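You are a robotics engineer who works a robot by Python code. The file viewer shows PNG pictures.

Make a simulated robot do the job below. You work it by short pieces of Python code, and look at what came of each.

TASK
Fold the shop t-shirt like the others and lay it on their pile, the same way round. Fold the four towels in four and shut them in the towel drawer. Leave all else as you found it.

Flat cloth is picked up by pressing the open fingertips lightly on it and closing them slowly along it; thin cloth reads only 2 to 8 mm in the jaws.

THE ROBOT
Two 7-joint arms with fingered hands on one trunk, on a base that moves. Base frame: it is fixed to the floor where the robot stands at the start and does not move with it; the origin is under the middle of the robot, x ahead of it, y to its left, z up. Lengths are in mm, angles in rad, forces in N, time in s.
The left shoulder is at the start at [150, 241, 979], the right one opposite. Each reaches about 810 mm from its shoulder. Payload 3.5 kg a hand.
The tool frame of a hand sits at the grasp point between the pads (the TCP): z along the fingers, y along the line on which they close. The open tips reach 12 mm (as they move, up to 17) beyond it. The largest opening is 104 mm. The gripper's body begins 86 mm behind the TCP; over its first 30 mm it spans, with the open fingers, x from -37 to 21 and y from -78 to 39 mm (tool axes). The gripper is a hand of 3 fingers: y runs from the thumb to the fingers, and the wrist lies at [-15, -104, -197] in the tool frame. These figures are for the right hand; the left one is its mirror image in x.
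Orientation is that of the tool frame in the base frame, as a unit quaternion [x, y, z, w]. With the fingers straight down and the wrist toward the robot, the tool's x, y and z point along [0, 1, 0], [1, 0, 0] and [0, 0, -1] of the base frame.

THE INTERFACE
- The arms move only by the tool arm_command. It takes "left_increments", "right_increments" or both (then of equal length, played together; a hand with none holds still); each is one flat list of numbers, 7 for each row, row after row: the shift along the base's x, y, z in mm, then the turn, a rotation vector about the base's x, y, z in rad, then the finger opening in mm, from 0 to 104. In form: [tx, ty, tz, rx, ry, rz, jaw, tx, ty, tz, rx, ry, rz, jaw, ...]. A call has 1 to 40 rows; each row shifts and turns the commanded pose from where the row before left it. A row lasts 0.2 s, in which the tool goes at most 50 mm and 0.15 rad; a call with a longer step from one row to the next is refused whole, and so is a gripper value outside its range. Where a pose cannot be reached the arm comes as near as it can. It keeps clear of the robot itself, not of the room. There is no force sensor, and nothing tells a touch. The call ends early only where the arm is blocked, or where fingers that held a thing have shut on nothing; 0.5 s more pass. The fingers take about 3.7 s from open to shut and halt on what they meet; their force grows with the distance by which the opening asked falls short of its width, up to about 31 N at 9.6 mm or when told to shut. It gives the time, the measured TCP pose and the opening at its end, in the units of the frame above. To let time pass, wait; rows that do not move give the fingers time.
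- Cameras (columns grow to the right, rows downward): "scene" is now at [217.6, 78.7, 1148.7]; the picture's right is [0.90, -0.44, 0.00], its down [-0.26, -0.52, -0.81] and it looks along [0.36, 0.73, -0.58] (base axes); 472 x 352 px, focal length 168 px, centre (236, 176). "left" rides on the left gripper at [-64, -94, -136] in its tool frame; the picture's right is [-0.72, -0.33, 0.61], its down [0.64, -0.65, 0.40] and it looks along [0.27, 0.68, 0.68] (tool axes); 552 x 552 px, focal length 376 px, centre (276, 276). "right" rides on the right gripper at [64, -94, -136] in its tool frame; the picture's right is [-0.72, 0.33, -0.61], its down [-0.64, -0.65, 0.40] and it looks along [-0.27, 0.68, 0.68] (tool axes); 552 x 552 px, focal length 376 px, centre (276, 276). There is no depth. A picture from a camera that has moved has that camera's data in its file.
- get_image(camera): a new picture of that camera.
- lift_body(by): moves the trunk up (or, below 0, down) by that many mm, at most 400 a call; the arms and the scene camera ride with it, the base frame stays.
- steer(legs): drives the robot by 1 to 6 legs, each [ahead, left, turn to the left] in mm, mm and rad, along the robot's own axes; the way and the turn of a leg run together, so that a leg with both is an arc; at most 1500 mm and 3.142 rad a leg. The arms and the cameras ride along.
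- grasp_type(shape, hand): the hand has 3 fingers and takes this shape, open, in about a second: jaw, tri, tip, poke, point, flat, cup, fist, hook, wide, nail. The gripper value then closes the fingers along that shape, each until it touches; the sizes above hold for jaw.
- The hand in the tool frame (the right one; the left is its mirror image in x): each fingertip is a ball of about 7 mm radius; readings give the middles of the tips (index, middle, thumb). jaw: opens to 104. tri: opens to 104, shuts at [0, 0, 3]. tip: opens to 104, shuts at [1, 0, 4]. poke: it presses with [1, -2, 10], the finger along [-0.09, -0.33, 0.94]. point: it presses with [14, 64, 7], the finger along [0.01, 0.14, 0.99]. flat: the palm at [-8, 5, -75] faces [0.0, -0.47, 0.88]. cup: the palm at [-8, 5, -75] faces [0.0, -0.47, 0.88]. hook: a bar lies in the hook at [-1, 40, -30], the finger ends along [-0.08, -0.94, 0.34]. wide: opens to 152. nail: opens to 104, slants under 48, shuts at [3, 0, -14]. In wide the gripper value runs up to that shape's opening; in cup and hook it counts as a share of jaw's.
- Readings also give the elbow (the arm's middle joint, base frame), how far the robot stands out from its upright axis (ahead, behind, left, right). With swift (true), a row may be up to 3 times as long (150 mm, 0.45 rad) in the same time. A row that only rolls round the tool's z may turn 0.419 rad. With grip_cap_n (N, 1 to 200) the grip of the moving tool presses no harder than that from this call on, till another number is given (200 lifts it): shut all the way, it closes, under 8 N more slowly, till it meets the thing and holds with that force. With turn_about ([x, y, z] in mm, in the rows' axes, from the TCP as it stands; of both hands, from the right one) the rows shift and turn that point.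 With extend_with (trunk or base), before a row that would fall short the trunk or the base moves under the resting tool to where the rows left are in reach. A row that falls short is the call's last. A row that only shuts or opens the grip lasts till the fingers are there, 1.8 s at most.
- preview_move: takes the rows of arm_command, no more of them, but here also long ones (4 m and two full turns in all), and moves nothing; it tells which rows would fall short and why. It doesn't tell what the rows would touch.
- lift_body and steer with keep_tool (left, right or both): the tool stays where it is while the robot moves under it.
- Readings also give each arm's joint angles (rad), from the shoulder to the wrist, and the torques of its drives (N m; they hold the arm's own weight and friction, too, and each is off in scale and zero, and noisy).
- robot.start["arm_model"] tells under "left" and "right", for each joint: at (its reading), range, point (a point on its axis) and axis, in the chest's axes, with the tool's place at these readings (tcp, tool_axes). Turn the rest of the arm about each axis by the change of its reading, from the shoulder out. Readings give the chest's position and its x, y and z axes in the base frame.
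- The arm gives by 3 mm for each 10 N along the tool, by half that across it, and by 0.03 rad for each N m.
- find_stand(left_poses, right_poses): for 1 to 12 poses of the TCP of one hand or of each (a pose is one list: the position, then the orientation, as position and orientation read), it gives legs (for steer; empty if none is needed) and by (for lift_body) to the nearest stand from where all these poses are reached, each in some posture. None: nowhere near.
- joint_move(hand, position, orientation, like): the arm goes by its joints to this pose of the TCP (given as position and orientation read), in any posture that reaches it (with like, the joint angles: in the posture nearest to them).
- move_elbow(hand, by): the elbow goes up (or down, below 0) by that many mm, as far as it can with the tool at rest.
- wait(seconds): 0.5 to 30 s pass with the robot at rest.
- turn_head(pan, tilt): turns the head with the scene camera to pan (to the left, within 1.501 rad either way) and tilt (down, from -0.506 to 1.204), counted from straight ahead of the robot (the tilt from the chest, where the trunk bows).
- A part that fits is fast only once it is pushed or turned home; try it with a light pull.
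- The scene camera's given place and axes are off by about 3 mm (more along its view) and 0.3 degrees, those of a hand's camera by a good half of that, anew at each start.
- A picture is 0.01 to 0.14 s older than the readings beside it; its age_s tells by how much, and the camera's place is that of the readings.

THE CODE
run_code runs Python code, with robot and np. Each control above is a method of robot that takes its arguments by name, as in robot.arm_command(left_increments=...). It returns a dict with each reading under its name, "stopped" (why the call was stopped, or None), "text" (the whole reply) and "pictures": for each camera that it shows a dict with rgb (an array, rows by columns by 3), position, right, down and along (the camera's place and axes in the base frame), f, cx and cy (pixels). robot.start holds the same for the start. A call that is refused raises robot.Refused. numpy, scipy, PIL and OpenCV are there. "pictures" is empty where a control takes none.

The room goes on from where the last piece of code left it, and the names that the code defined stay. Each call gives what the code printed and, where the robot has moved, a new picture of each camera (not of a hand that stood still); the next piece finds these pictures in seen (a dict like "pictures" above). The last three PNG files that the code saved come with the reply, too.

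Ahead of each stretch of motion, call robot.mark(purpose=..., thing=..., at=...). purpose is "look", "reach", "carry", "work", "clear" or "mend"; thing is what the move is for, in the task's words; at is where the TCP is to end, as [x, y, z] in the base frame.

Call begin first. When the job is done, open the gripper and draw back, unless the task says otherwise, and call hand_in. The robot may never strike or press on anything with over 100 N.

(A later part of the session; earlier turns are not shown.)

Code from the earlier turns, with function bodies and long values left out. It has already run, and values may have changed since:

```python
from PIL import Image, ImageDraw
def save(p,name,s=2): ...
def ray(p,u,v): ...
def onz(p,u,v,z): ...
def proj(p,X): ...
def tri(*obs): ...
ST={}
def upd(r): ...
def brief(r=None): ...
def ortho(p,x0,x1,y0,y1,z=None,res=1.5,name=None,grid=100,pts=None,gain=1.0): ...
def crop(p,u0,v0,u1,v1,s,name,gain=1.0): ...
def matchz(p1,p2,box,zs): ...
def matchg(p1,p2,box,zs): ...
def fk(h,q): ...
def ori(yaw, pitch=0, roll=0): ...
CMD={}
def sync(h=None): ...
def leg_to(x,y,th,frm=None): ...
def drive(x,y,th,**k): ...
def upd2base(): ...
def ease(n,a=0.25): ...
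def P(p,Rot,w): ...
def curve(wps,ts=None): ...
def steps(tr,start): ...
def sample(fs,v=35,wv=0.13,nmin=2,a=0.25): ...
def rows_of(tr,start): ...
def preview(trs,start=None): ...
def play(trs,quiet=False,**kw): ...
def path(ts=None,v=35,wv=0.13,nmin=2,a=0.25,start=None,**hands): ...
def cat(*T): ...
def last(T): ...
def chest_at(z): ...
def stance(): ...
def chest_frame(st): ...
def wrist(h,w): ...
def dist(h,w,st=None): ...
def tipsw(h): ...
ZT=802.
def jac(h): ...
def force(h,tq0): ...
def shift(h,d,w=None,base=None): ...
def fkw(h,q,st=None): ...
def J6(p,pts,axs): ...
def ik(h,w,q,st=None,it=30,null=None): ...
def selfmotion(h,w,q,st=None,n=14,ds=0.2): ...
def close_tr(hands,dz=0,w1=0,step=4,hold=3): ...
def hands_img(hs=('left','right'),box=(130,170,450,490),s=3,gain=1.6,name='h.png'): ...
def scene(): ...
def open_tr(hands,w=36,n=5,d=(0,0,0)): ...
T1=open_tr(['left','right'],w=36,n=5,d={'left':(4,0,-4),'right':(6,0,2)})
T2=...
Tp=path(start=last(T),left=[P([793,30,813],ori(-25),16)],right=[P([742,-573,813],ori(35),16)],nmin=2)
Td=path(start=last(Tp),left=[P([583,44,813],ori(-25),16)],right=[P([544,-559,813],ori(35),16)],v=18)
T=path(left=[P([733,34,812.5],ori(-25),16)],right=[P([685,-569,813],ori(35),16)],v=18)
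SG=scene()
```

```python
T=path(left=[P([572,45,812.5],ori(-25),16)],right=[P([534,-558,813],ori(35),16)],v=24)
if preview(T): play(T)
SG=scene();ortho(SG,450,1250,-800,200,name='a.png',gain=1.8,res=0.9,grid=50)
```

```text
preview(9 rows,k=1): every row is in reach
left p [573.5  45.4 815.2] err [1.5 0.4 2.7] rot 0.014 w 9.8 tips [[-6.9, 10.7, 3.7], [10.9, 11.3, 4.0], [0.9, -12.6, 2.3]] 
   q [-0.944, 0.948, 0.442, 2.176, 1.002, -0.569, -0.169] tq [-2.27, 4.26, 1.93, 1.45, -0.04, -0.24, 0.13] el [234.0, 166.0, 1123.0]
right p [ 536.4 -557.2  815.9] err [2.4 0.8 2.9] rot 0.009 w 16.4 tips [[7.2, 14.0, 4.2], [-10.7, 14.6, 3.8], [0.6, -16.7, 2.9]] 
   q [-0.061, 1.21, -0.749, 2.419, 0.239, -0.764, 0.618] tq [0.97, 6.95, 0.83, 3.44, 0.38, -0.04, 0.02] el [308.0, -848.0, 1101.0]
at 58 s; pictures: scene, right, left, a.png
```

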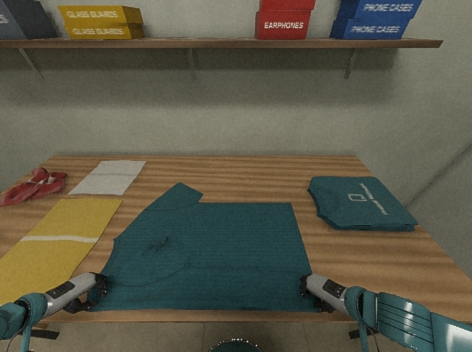

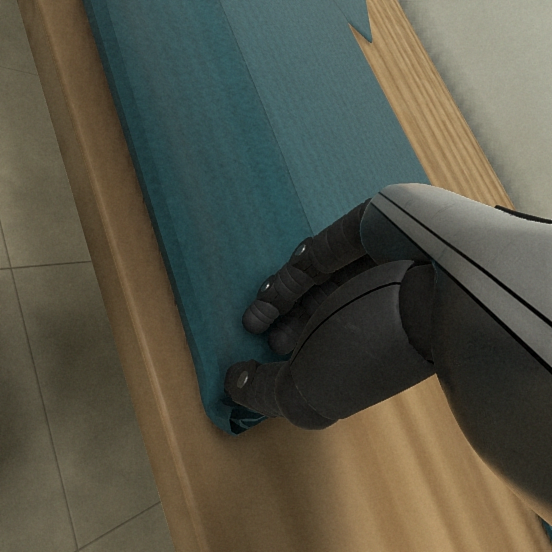

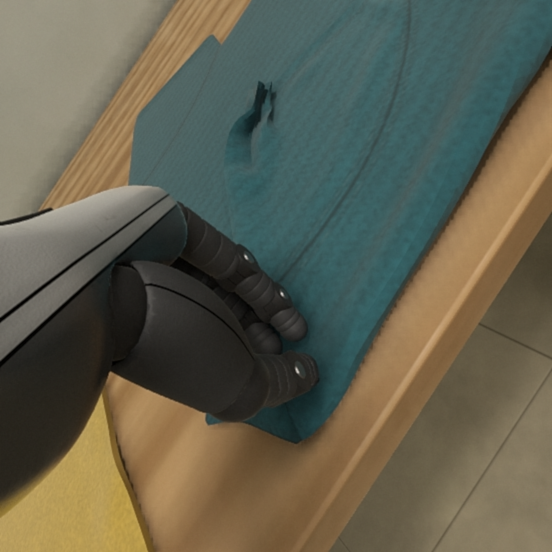

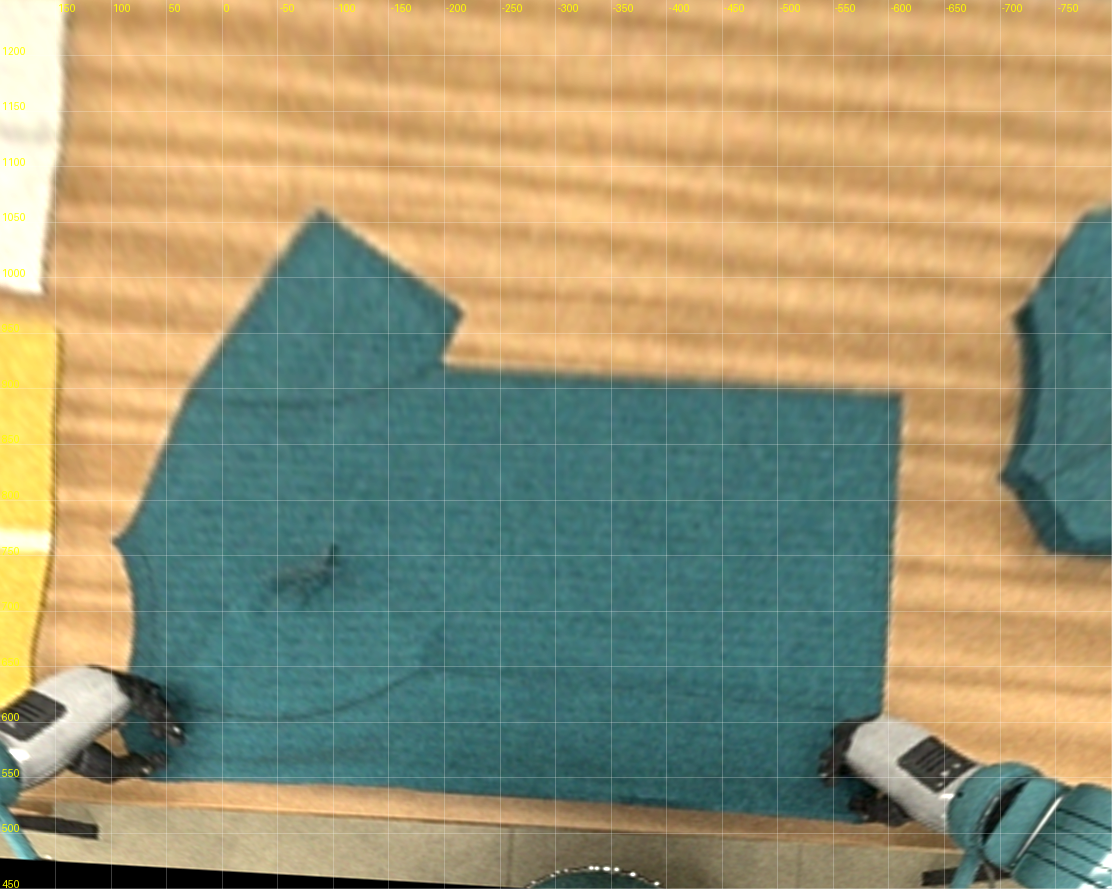

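```python
robot.mark(purpose='reach',thing='shop t-shirt, far sleeve and hem corner',at=[1019,-95,812])
T=path(left=[P([590,42,842],ori(-25),22),P([760,-30,870],ori(-10),40),P([960,-90,850],ori(9),40)],
       right=[P([555,-560,842],ori(35),22),P([690,-575,865],ori(18),40),P([855,-590,845],ori(-3),40)],ts=[0,.18,.55,1],v=42)
if preview(T):
    play(T)
    r=upd(robot.lift_body(by=-70,keep_tool='both'));brief(r)
    T=path(left=[P([1017,-95,835],ori(9),40)],right=[P([860,-590,835],ori(-3),40)],nmin=4)
    if preview(T): play(T)
def show_tips(hs=('left','right'),z=None,name='h.png',box=(80,140,480,540),gain=1.5):
    ims=[]
    for h in hs:
        p=robot.get_image(camera=h)['pictures'][h];PIC[h]=p;s=700/(box[2]-box[0])
        I=Image.fromarray(np.clip(p['rgb'].astype(float)*gain,0,255).astype(np.uint8)).crop(box).resize((700,700),Image.BICUBIC);d=ImageDraw.Draw(I)
        for t in tipsw(h):
            u=(proj(p,[t[0],t[1],z or ZT])-box[:2])*s;d.ellipse([u[0]-4,u[1]-4,u[0]+4,u[1]+4],fill='magenta')
        ims.append(np.asarray(I))
    Image.fromarray(np.hstack(ims)).save(name)
PIC={}
show_tips()
```

```text
preview(19 rows,k=1): every row is in reach
left p [960.1 -89.9 850.4] err [0.1 0.1 0.4] rot 0.006 w 38.9 tips [[-5.9, 26.7, 4.9], [11.1, 26.5, 4.0], [-0.2, -27.4, 3.3]] 
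   q [0.901, 0.297, -0.468, 1.019, 0.244, -1.094, 0.485] tq [13.93, 2.22, 2.29, 4.56, -0.27, 0.5, 0.09] el [581.0, -30.0, 1041.0]
right p [ 855.7 -589.2  846. ] err [0.7 0.8 1. ] rot 0.005 w 39.7 tips [[5.7, 27.1, 4.4], [-10.5, 26.7, 4.5], [-0.1, -28.4, 3.3]] 
   q [0.754, 0.51, -0.703, 1.485, 0.417, -1.171, 0.593] tq [10.42, 3.59, 3.42, 4.75, -0.31, 0.48, 0.14] el [497.0, -714.0, 1023.0]
left [960.5 -89.1 850.9] [0.649 0.76  0.002 0.002] w 38.9 q [0.953, 0.372, -0.436, 1.318, 0.284, -1.356, 0.504] el [597.0, -8.0, 973.0]
right [ 855.7 -589.7  846.2] [ 0.725  0.689 -0.001  0.001] w 39.7 q [0.855, 0.586, -0.66, 1.721, 0.49, -1.389, 0.634] el [519.0, -736.0, 969.0]
base [281.3, -325.9, -0.058] chest [ 338.5 -333.  1159.6] t 63.9
preview(4 rows,k=1): every row is in reach
left p [1017.2  -95.1  835.4] err [ 0.2 -0.1  0.4] rot 0.006 w 38.9 tips [[-5.9, 26.7, 4.9], [11.1, 26.5, 4.0], [-0.2, -27.4, 3.3]] 
   q [1.154, 0.243, -0.464, 0.84, 0.269, -1.122, 0.417] tq [15.1, 1.31, 1.95, 4.73, -0.26, 0.46, 0.18] el [636.0, -49.0, 1014.0]
right p [ 860.8 -590.1  835.6] err [ 0.8 -0.1  0.6] rot 0.005 w 39.7 tips [[5.7, 27.1, 4.4], [-10.5, 26.7, 4.5], [-0.1, -28.4, 3.3]] 
   q [0.85, 0.572, -0.668, 1.679, 0.478, -1.354, 0.623] tq [10.4, 3.1, 3.99, 4.5, -0.28, 0.41, 0.09] el [519.0, -733.0, 966.0]
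at 65 s; pictures: scene, right, left, h.png
```

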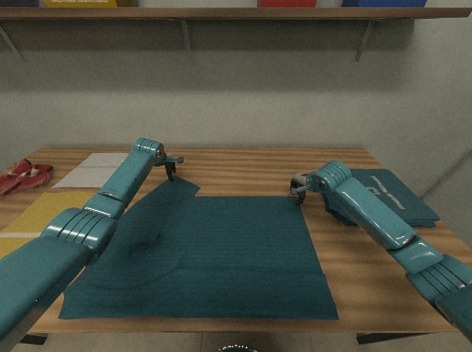

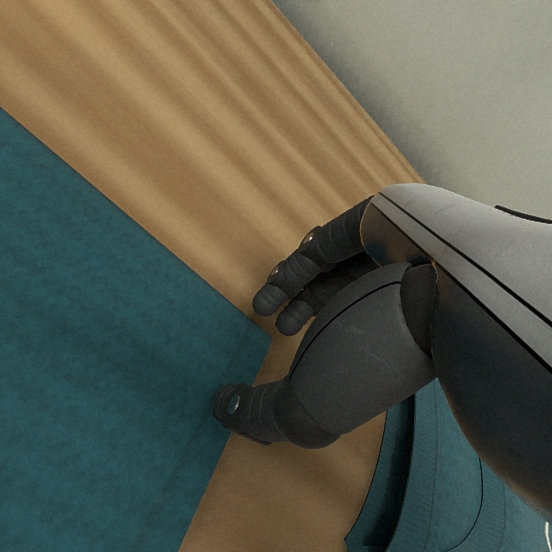

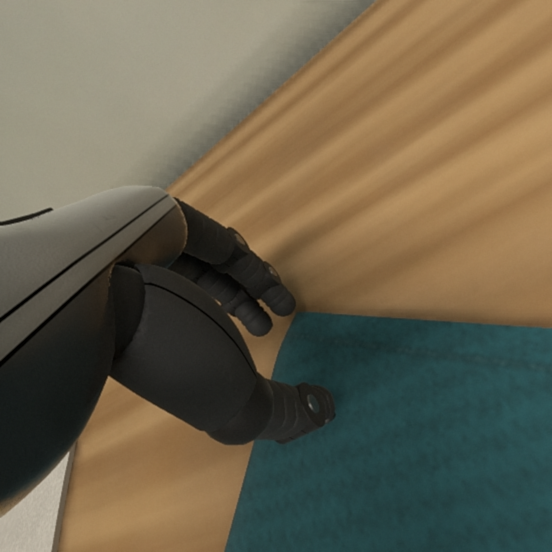

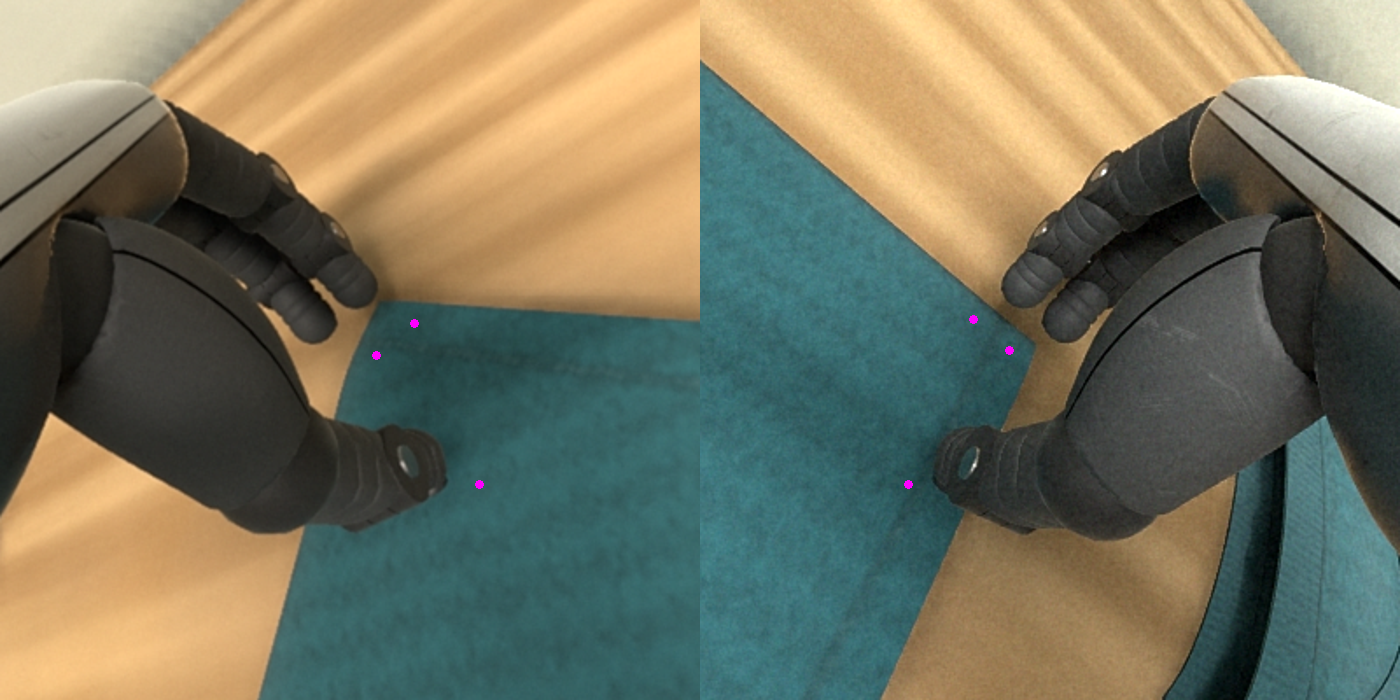

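```python
def close_tr(hands,anchor=0,dz=0,step=4,hold=3,start=None):
    start=start or CMD;out={}
    n=max(int(np.ceil((start[h]['w']-12)/step)) for h in hands)
    for h in hands:
        c=start[h];a=anchor[h] if isinstance(anchor,dict) else anchor
        ws=list(np.linspace(c['w'],12,n+1)[1:])+[6,0]+[0]*hold
        yv=c['R'].apply([0,1,0]);yv[2]=0
        out[h]=[P(c['p']+[0,0,dz*(i+1)/len(ws)]+yv*a*(c['w']-max(w,5))/2,c['R'],w) for i,w in enumerate(ws)]
    return out   # anchor -1: thumb stays, +1: fingers stay
T1=path(left=[P([1015,-96,811],ori(9),40)],right=[P([859,-588,811],ori(-3),40)],nmin=4)
T2=close_tr(['left','right'],anchor=-1,start=last(T1))
if preview(cat(T1,T2)): play(cat(T1,T2),grip_cap_n=10)
hands_img(box=(120,200,440,520))
```

```text
preview(16 rows,k=1): every row is in reach
left p [997.3 -98.2 811.9] err [-0.4  0.5  0.9] rot 0.006 w 6.8 tips [[-6.3, 5.4, 2.1], [10.8, 7.9, 1.5], [0.3, -2.1, 0.0]] 
   q [1.047, 0.269, -0.461, 0.972, 0.246, -1.14, 0.463] tq [13.81, 1.06, 1.73, 3.77, -0.11, 0.17, 0.13] el [618.0, -40.0, 988.0]
right p [ 842.2 -586.8  812.8] err [0.7 0.3 1.8] rot 0.003 w 9.8 tips [[5.6, 9.0, 2.8], [-12.0, 10.0, 2.5], [0.9, -6.0, 1.7]] 
   q [0.771, 0.592, -0.672, 1.731, 0.438, -1.326, 0.66] tq [8.89, 3.48, 3.07, 3.42, -0.18, 0.08, -0.02] el [502.0, -737.0, 955.0]
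at 69 s; pictures: scene, right, left, h.png
```

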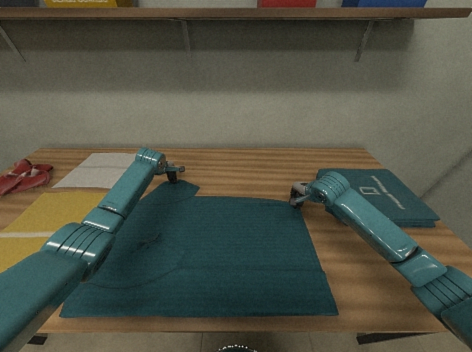

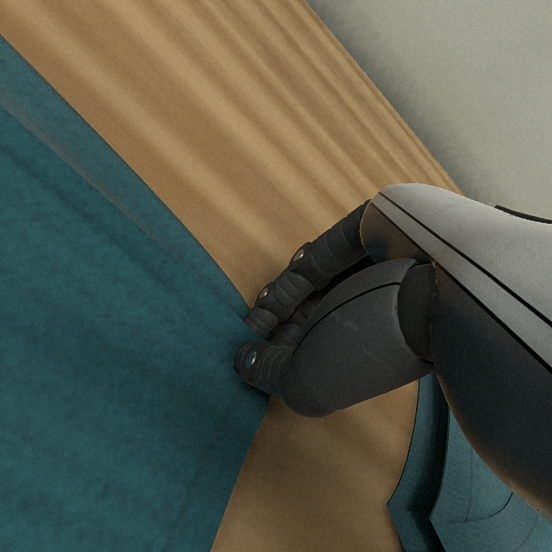

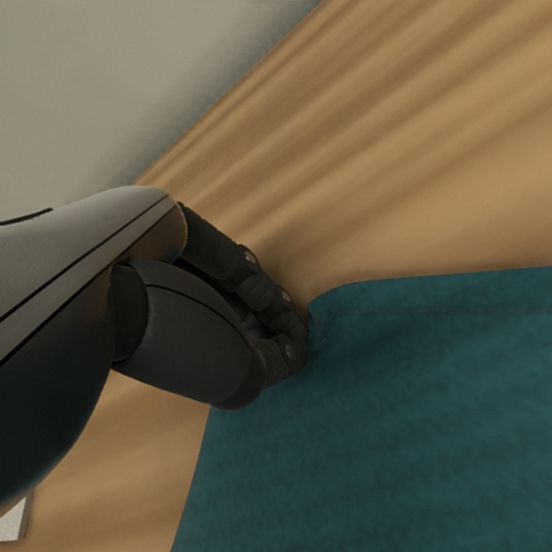

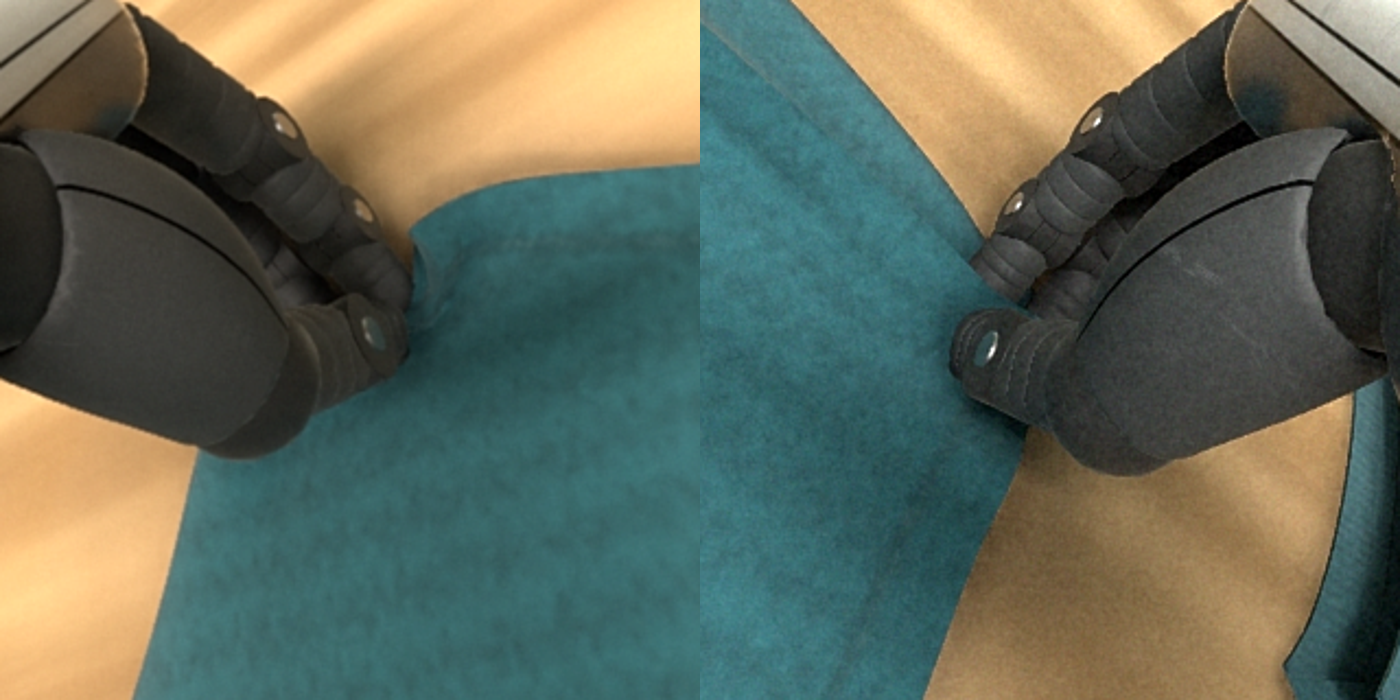

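```python
robot.mark(purpose='work',thing='shop t-shirt, fold the far side in',at=[665,-78,838])
T=path(left=[P([968,-97,870],ori(6,3),0)],right=[P([832,-587,838],ori(-3,4),0)],nmin=5)
if preview(T): play(T)
hands_img(box=(120,200,440,520))
SG=scene();ortho(SG,450,1250,-800,200,name='a.png',gain=1.8,res=0.9,grid=50)
```

```text
preview(5 rows,k=1): every row is in reach
!! t: 70.8
left_position: [967.8, -96.3, 870.0]
left_orientation: [0.667, 0.745, 0.02, 0.019]
left_gripper_width: 0.0
left_shape: jaw
left_fingertips: [[-5.6, 5.5, 3.7], [10.4, 4.0, 3.1], [0.9, -3.7, 2.5]]
left_joint angles: [0.963, 0.367, -0.424, 1.347, 0.286, -1.344, 0.464]
left_joint torques: [14.59, 1.66, 2.99, 4.24, -0.21, 0.4, 0.21]
left_elbow: [599.0, -10.0, 975.0]
right_position: [832.3, -586.3, 838.4]
right_orientation: [0.724, 0.688, 0.024, 0.027]
right_gripper_width: 9.3
right_shape: jaw
right_fingertips: [[5.6, 9.0, 2.8], [-10.7, 8.2, 2.8], [0.9, -6.0, 1.7]]
right_joint angles: [0.737, 0.635, -0.646, 1.869, 0.401, -1.351, 0.705]
right_joint torques: [9.59, 4.12, 3.94, 3.79, -0.44, 0.42, 0.02]
right_elbow: [490.0, -748.0, 955.0]
left joints allow a turn about the tool's z of: [1.222, -1.396]
right joints allow a turn about the tool's z of: [2.793, -2.618]
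trunk travel left (down, up): [-254.0, 501.0]
robot x, y, heading: [281.3, -325.9, -0.058]
stands out: [720.0, 240.0, 410.0, 480.0]
chest position: [338.5, -332.9, 1159.6]
chest axes: [[0.9843, -0.056, -0.1676], [0.0567, 0.9984, -0.0001], [0.1673, -0.0094, 0.9859]]
head pan, tilt: [0.0, 0.723]
stopped in row 5 (left hand): the held thing left the tool; the commanded pose is now the measured one
at 71 s; pictures: scene, right, left, h.png, a.png
```

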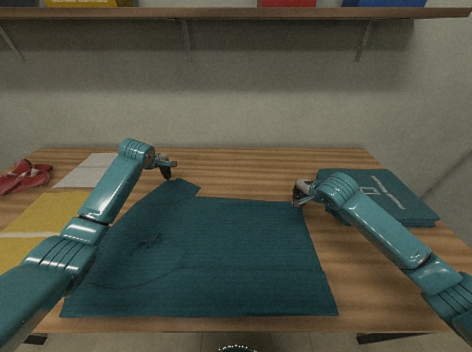

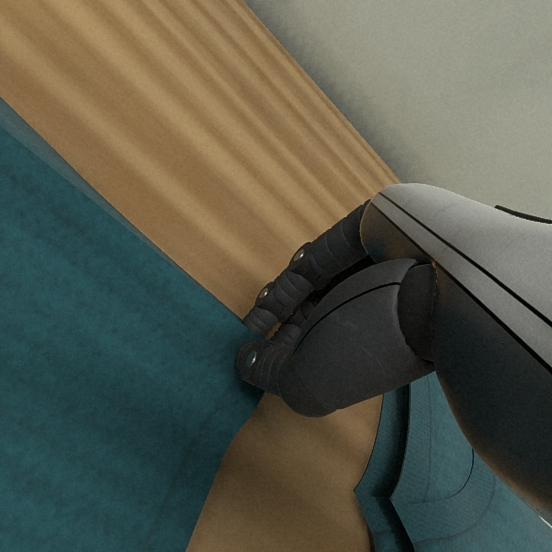

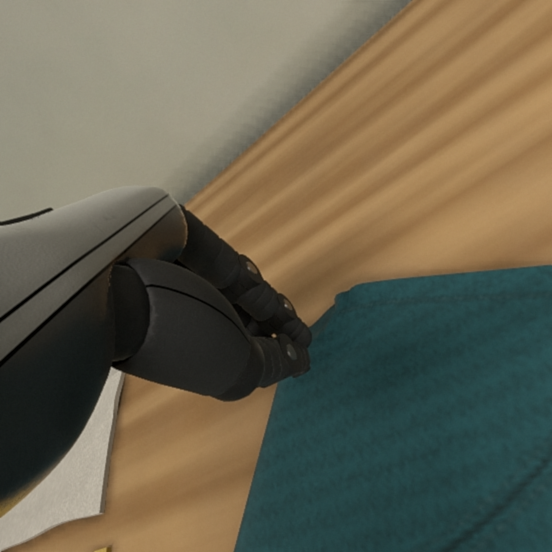

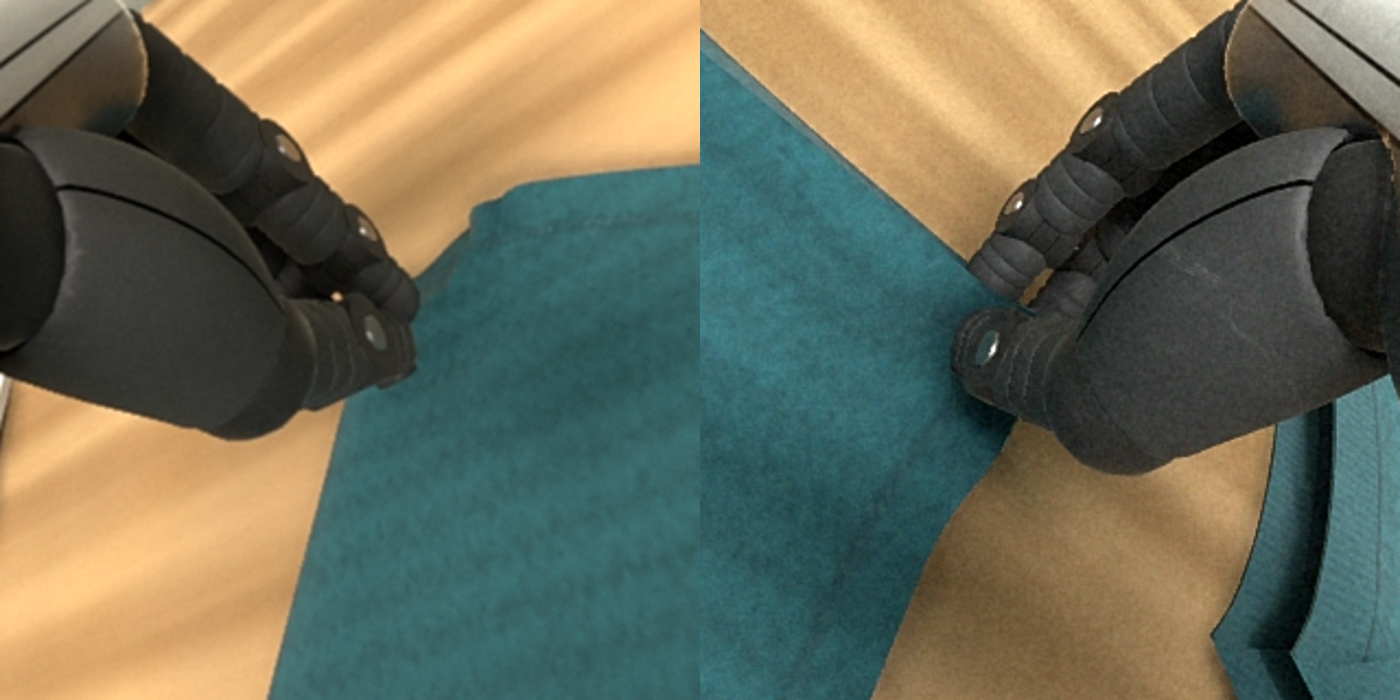

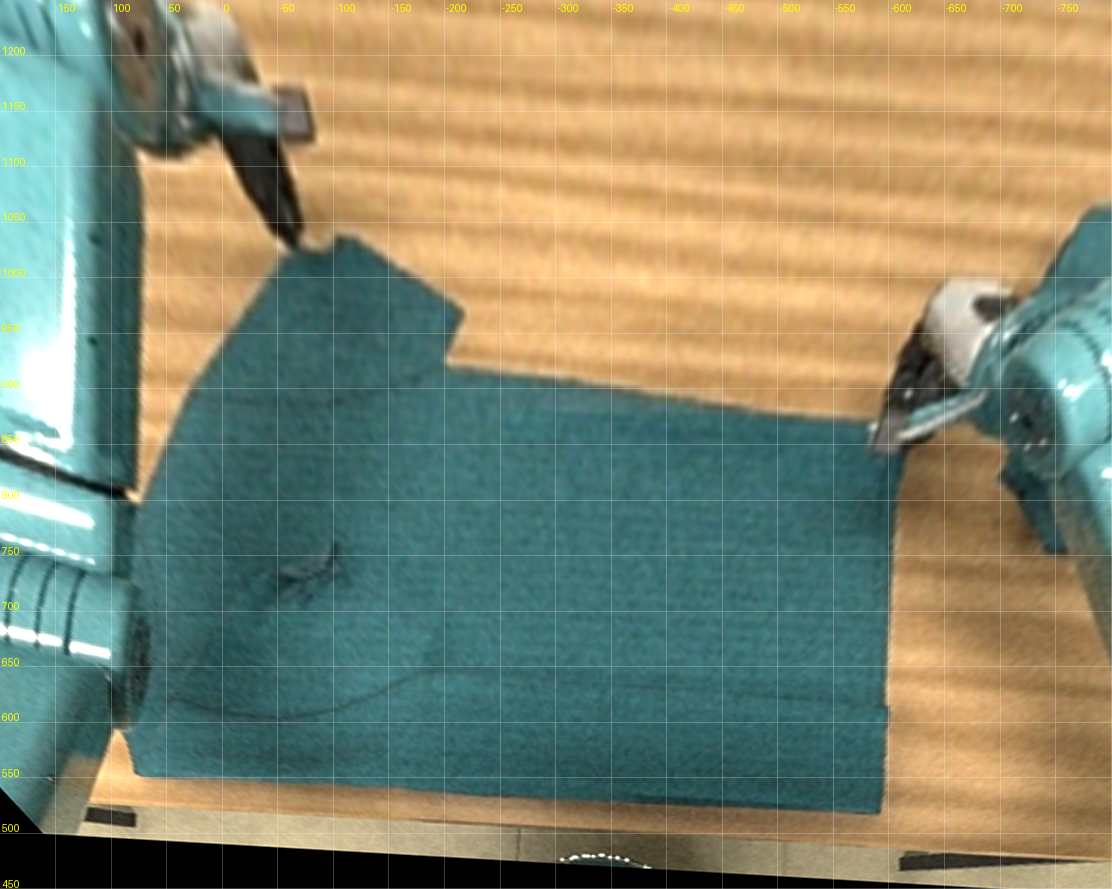

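```python
robot.mark(purpose='mend',thing='shop t-shirt, far sleeve slipped out',at=[985,-112,810])
CMD['left']['w']=0
T0=path(left=[P([983,-112,832],ori(-12),52)],nmin=9)
T1=path(start=last(T0),left=[P([983,-112,810],ori(-12),52)],nmin=3)
T2=close_tr(['left'],anchor=-0.6,start=last(T1))
T=cat(T0,T1,T2)
if preview(T): play(T,grip_cap_n=20)
hands_img(box=(120,200,440,520))
```

```text
preview(27 rows,k=1): every row is in reach
left p [ 969.5 -109.8  812.5] err [ 0.3 -0.7  2.5] rot 0.005 w 9.8 tips [[-6.9, 11.0, 3.3], [11.2, 10.3, 1.5], [-2.1, -3.8, 0.5]] 
   q [0.962, 0.361, -0.445, 1.136, 0.524, -1.138, 0.079] tq [11.23, 1.95, 1.54, 2.76, 0.12, -0.11, 0.1] el [599.0, -12.0, 974.0]
at 77 s; pictures: scene, left, h.png
```

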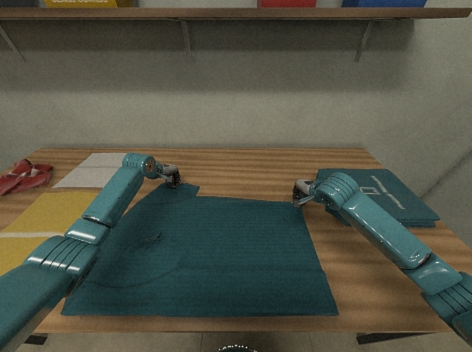

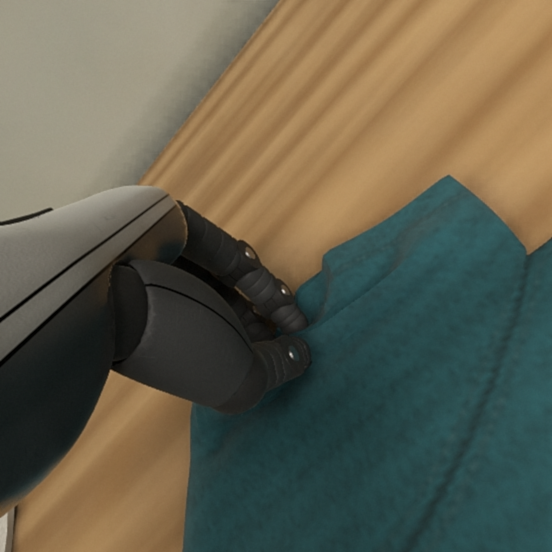

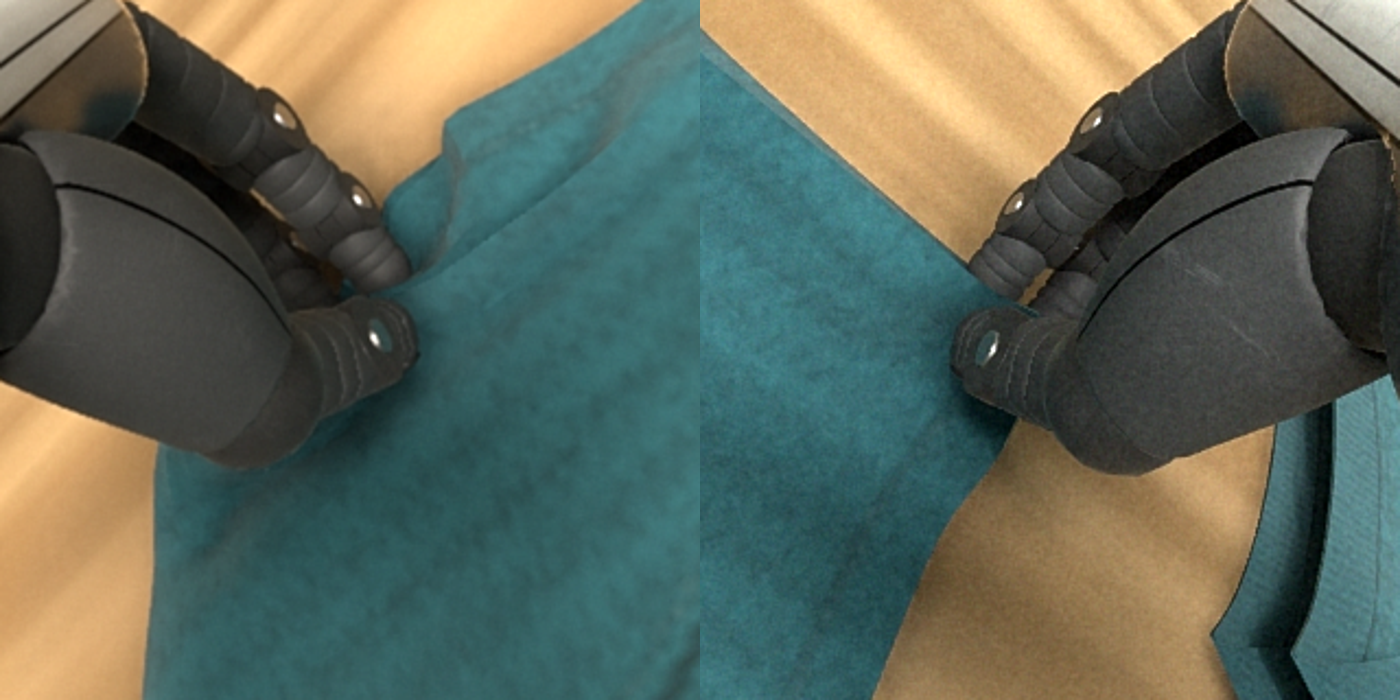

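```python
robot.mark(purpose='work',thing='shop t-shirt, fold the far side in',at=[694,-94,838])
CMD['right']['w']=0
T=path(left=[P([945,-108,866],ori(-11,3),0),P([870,-104,920],ori(-9,10),0),P([790,-99,922],ori(-7,18),0),P([730,-96,885],ori(-8,26),0),P([694,-94,838],ori(-10,32),0)],
       right=[P([827,-586,842],ori(-3,6),0),P([810,-585,848],ori(-3,12),0),P([792,-584,848],ori(-3,20),0),P([776,-583,842],ori(-3,27),0),P([762,-582,830],ori(-3,32),0)],v=28)
print([dist('left',w).round() for w in T['left']])
if preview(T): play(T)
SG=scene();ortho(SG,450,1250,-800,200,name='a.png',gain=1.8,res=0.9,grid=50)
```

```text
[np.float64(520.0), np.float64(518.0), np.float64(513.0), np.float64(505.0), np.float64(494.0), np.float64(480.0), np.float64(461.0), np.float64(433.0), np.float64(403.0), np.float64(375.0), np.float64(348.0), np.float64(321.0), np.float64(296.0), np.float64(273.0), np.float64(255.0), np.float64(242.0), np.float64(235.0), np.float64(233.0), np.float64(234.0), np.float64(237.0), np.float64(242.0), np.float64(246.0), np.float64(250.0), np.float64(252.0)]
preview(24 rows,k=1): left hand would fall short: row 18 (row 18: joint 4 at its end (1 is at the shoulder); short by 18.0 mm and 0.035 rad; another posture of the arm reaches the last pose; with extend_with the robot looks for a place from which the rows are in reach)
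at 77 s; pictures: scene, a.png
```

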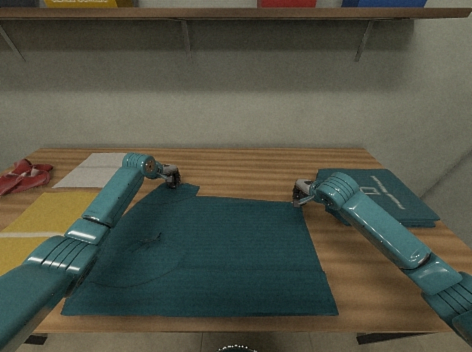

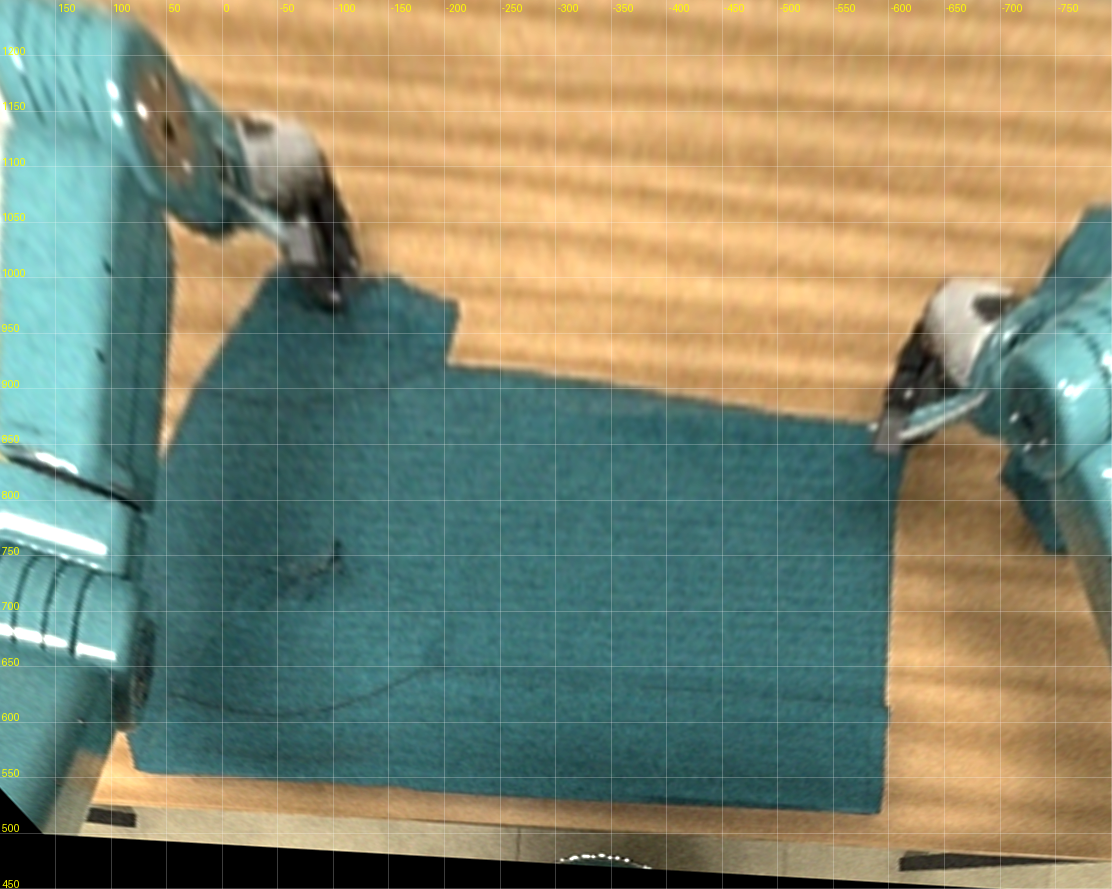

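```python
T=path(left=[P([945,-108,866],ori(-12,3),0),P([870,-104,918],ori(-17,8),0),P([790,-99,918],ori(-26,15),0),P([732,-96,880],ori(-28,26),0),P([697,-94,838],ori(-22,34),0)],
       right=[P([827,-586,842],ori(-3,6),0),P([810,-585,848],ori(-3,12),0),P([792,-584,848],ori(-3,20),0),P([776,-583,842],ori(-3,27),0),P([762,-582,830],ori(-3,32),0)],v=30)
print(min(dist('left',w).round() for w in T['left']))
if preview(T): play(T)
SG=scene();ortho(SG,450,1250,-800,200,name='a.png',gain=1.8,res=0.9,grid=50)
```

```text
267.0
preview(23 rows,k=1): every row is in reach
left p [696.1 -94.3 837.6] err [-0.9 -0.3 -0.4] rot 0.008 w 8.8 tips [[-6.9, 11.0, 3.3], [11.2, 10.3, 1.5], [-2.1, -3.4, -0.6]] 
   q [-0.463, 0.515, 0.166, 2.367, 0.663, -0.485, -0.154] tq [0.01, 4.08, 2.19, 4.2, 0.14, 0.73, 0.14] el [250.0, 66.0, 930.0]
right p [ 762.1 -582.1  830.3] err [ 0.1 -0.1  0.3] rot 0.004 w 8.6 tips [[5.6, 9.0, 2.8], [-10.7, 8.2, 2.8], [0.5, -4.9, 1.1]] 
   q [0.161, 0.747, -0.567, 2.22, -0.374, -0.951, 1.084] tq [4.18, 4.78, 3.33, 5.02, -0.71, 0.4, 0.06] el [356.0, -769.0, 924.0]
at 82 s; pictures: scene, right, left, a.png
```

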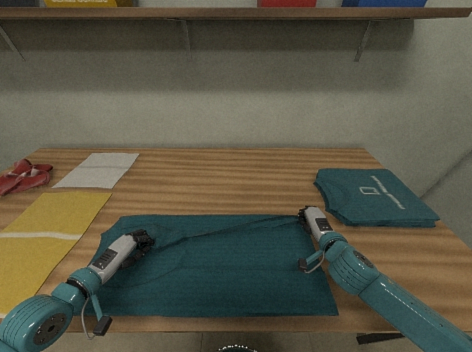

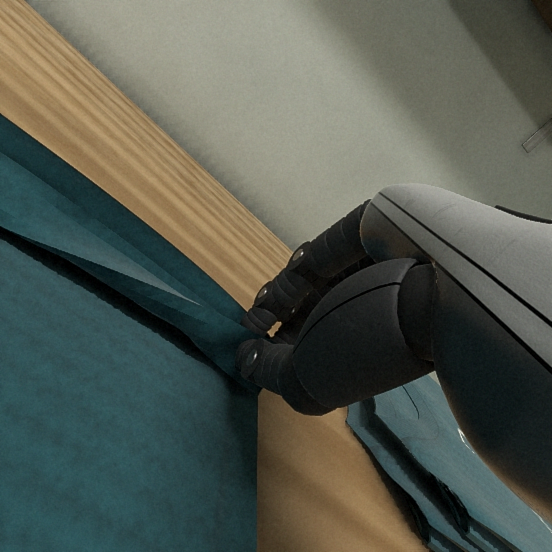

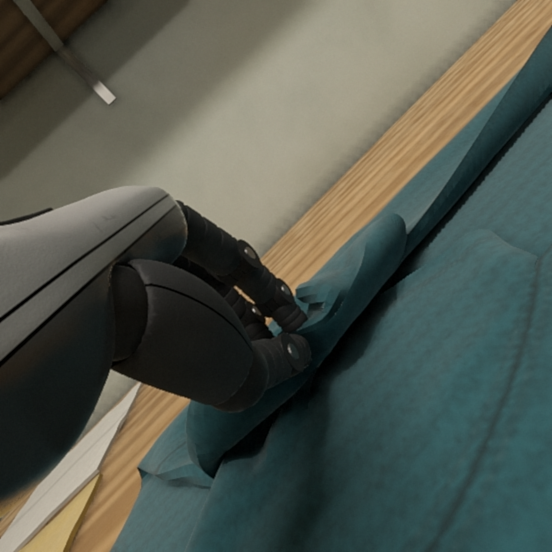

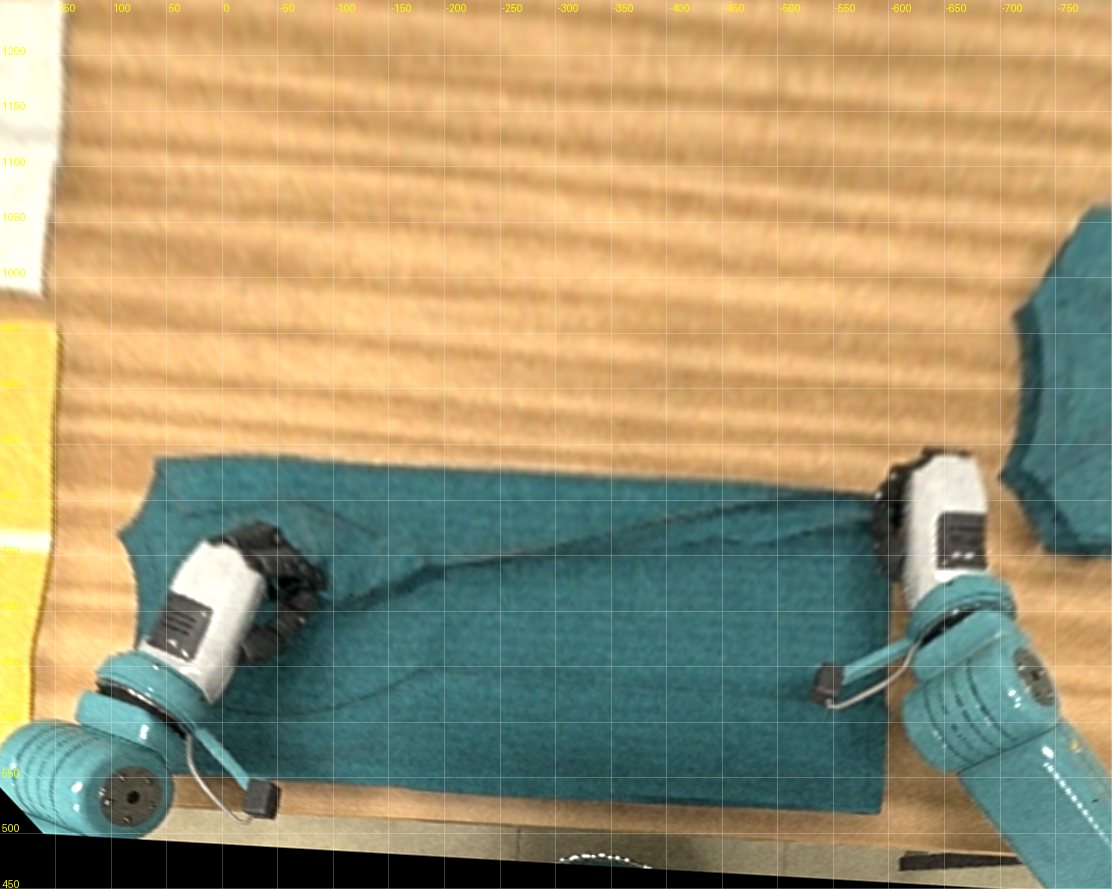

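```python
robot.mark(purpose='clear',thing='shop t-shirt',at=[700,-150,900])
T1=open_tr(['left','right'],w=34,n=5,d={'left':(-10,0,4),'right':(-10,0,6)})
T2=path(start=last(T1),left=[P([690,-96,875],ori(-30,28),40),P([700,-150,905],ori(-50,15),48)],right=[P([748,-586,866],ori(0,25),40),P([760,-640,900],ori(20,10),48)],nmin=7)
T=cat(T1,T2)
if preview(T): play(T)
SG=scene();ortho(SG,450,1100,-800,200,name='a.png',gain=2,res=0.8,grid=50)
```

```text
preview(14 rows,k=1): every row is in reach
left p [ 698.7 -150.2  904.7] err [-1.3 -0.2 -0.3] rot 0.008 w 47.1 tips [[-5.7, 30.7, 3.7], [10.5, 31.4, 4.4], [0.0, -31.1, 2.3]] 
   q [0.178, 1.038, -0.148, 2.396, 1.119, -0.967, -0.019] tq [5.0, 7.16, 4.22, 2.63, 0.15, 0.71, 0.09] el [416.0, 162.0, 1000.0]
right p [ 760.1 -640.2  900.1] err [ 0.1 -0.2  0.1] rot 0.003 w 46.6 tips [[6.4, 31.0, 3.4], [-11.4, 31.9, 4.7], [0.3, -32.5, 3.5]] 
   q [0.62, 1.208, -0.571, 2.142, 0.948, -0.901, 0.419] tq [6.06, 7.55, 5.32, 2.59, -0.18, 0.63, 0.07] el [403.0, -855.0, 1058.0]
at 85 s; pictures: scene, right, left, a.png
```

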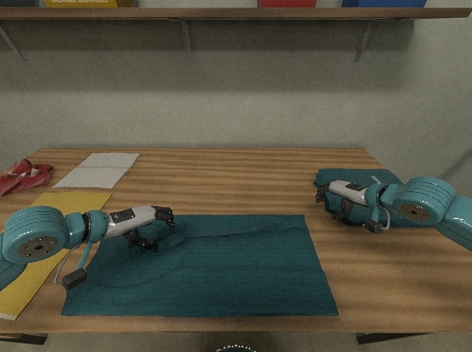

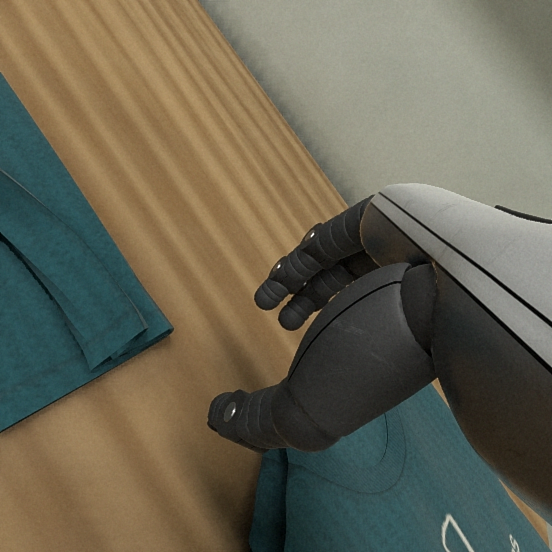

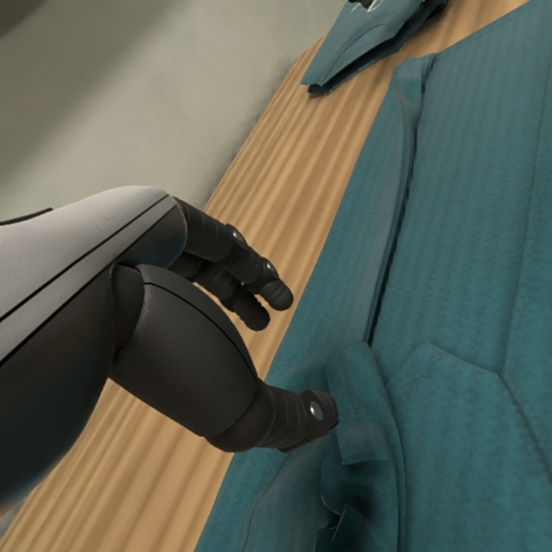

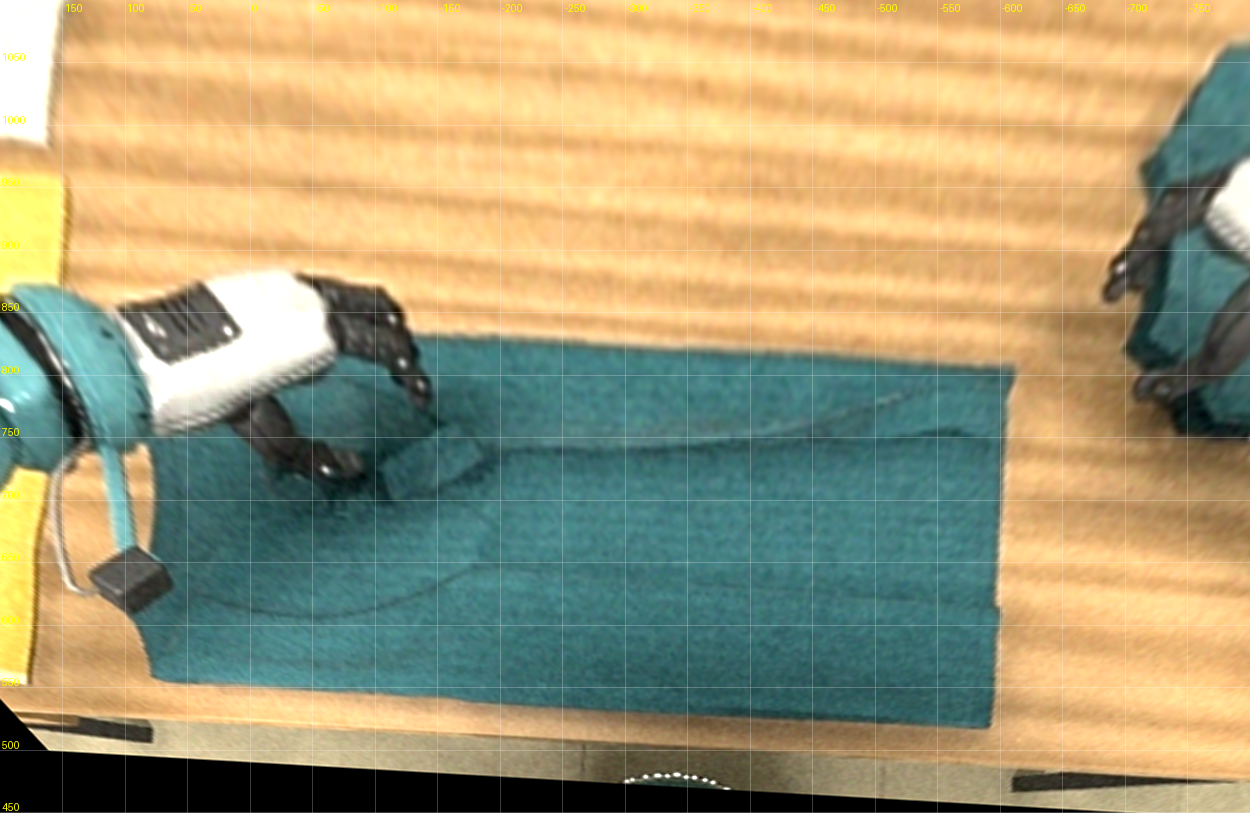

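```python
crop(seen['left'],220,250,552,552,3,'a.png',2.2);crop(seen['right'],0,140,260,440,3,'b.png',2.2);crop(SG,50,195,350,325,5,'c.png',2.4)
print(onz(seen['right'],173,328,806).round(),onz(seen['right'],147,327,810).round(),onz(seen['right'],90,368,810).round())
print(tri((seen['left'],387,459),(SG,160,254)))
```

```text
[ 805. -600.  806.] [ 785. -591.  810.] [ 740. -595.  810.]
(array([ 685.2, -128.7,  826.5]), [array([10.7,  0.6]), array([-0.3, -1.8])])
at 85 s; pictures: a.png, b.png, c.png
```

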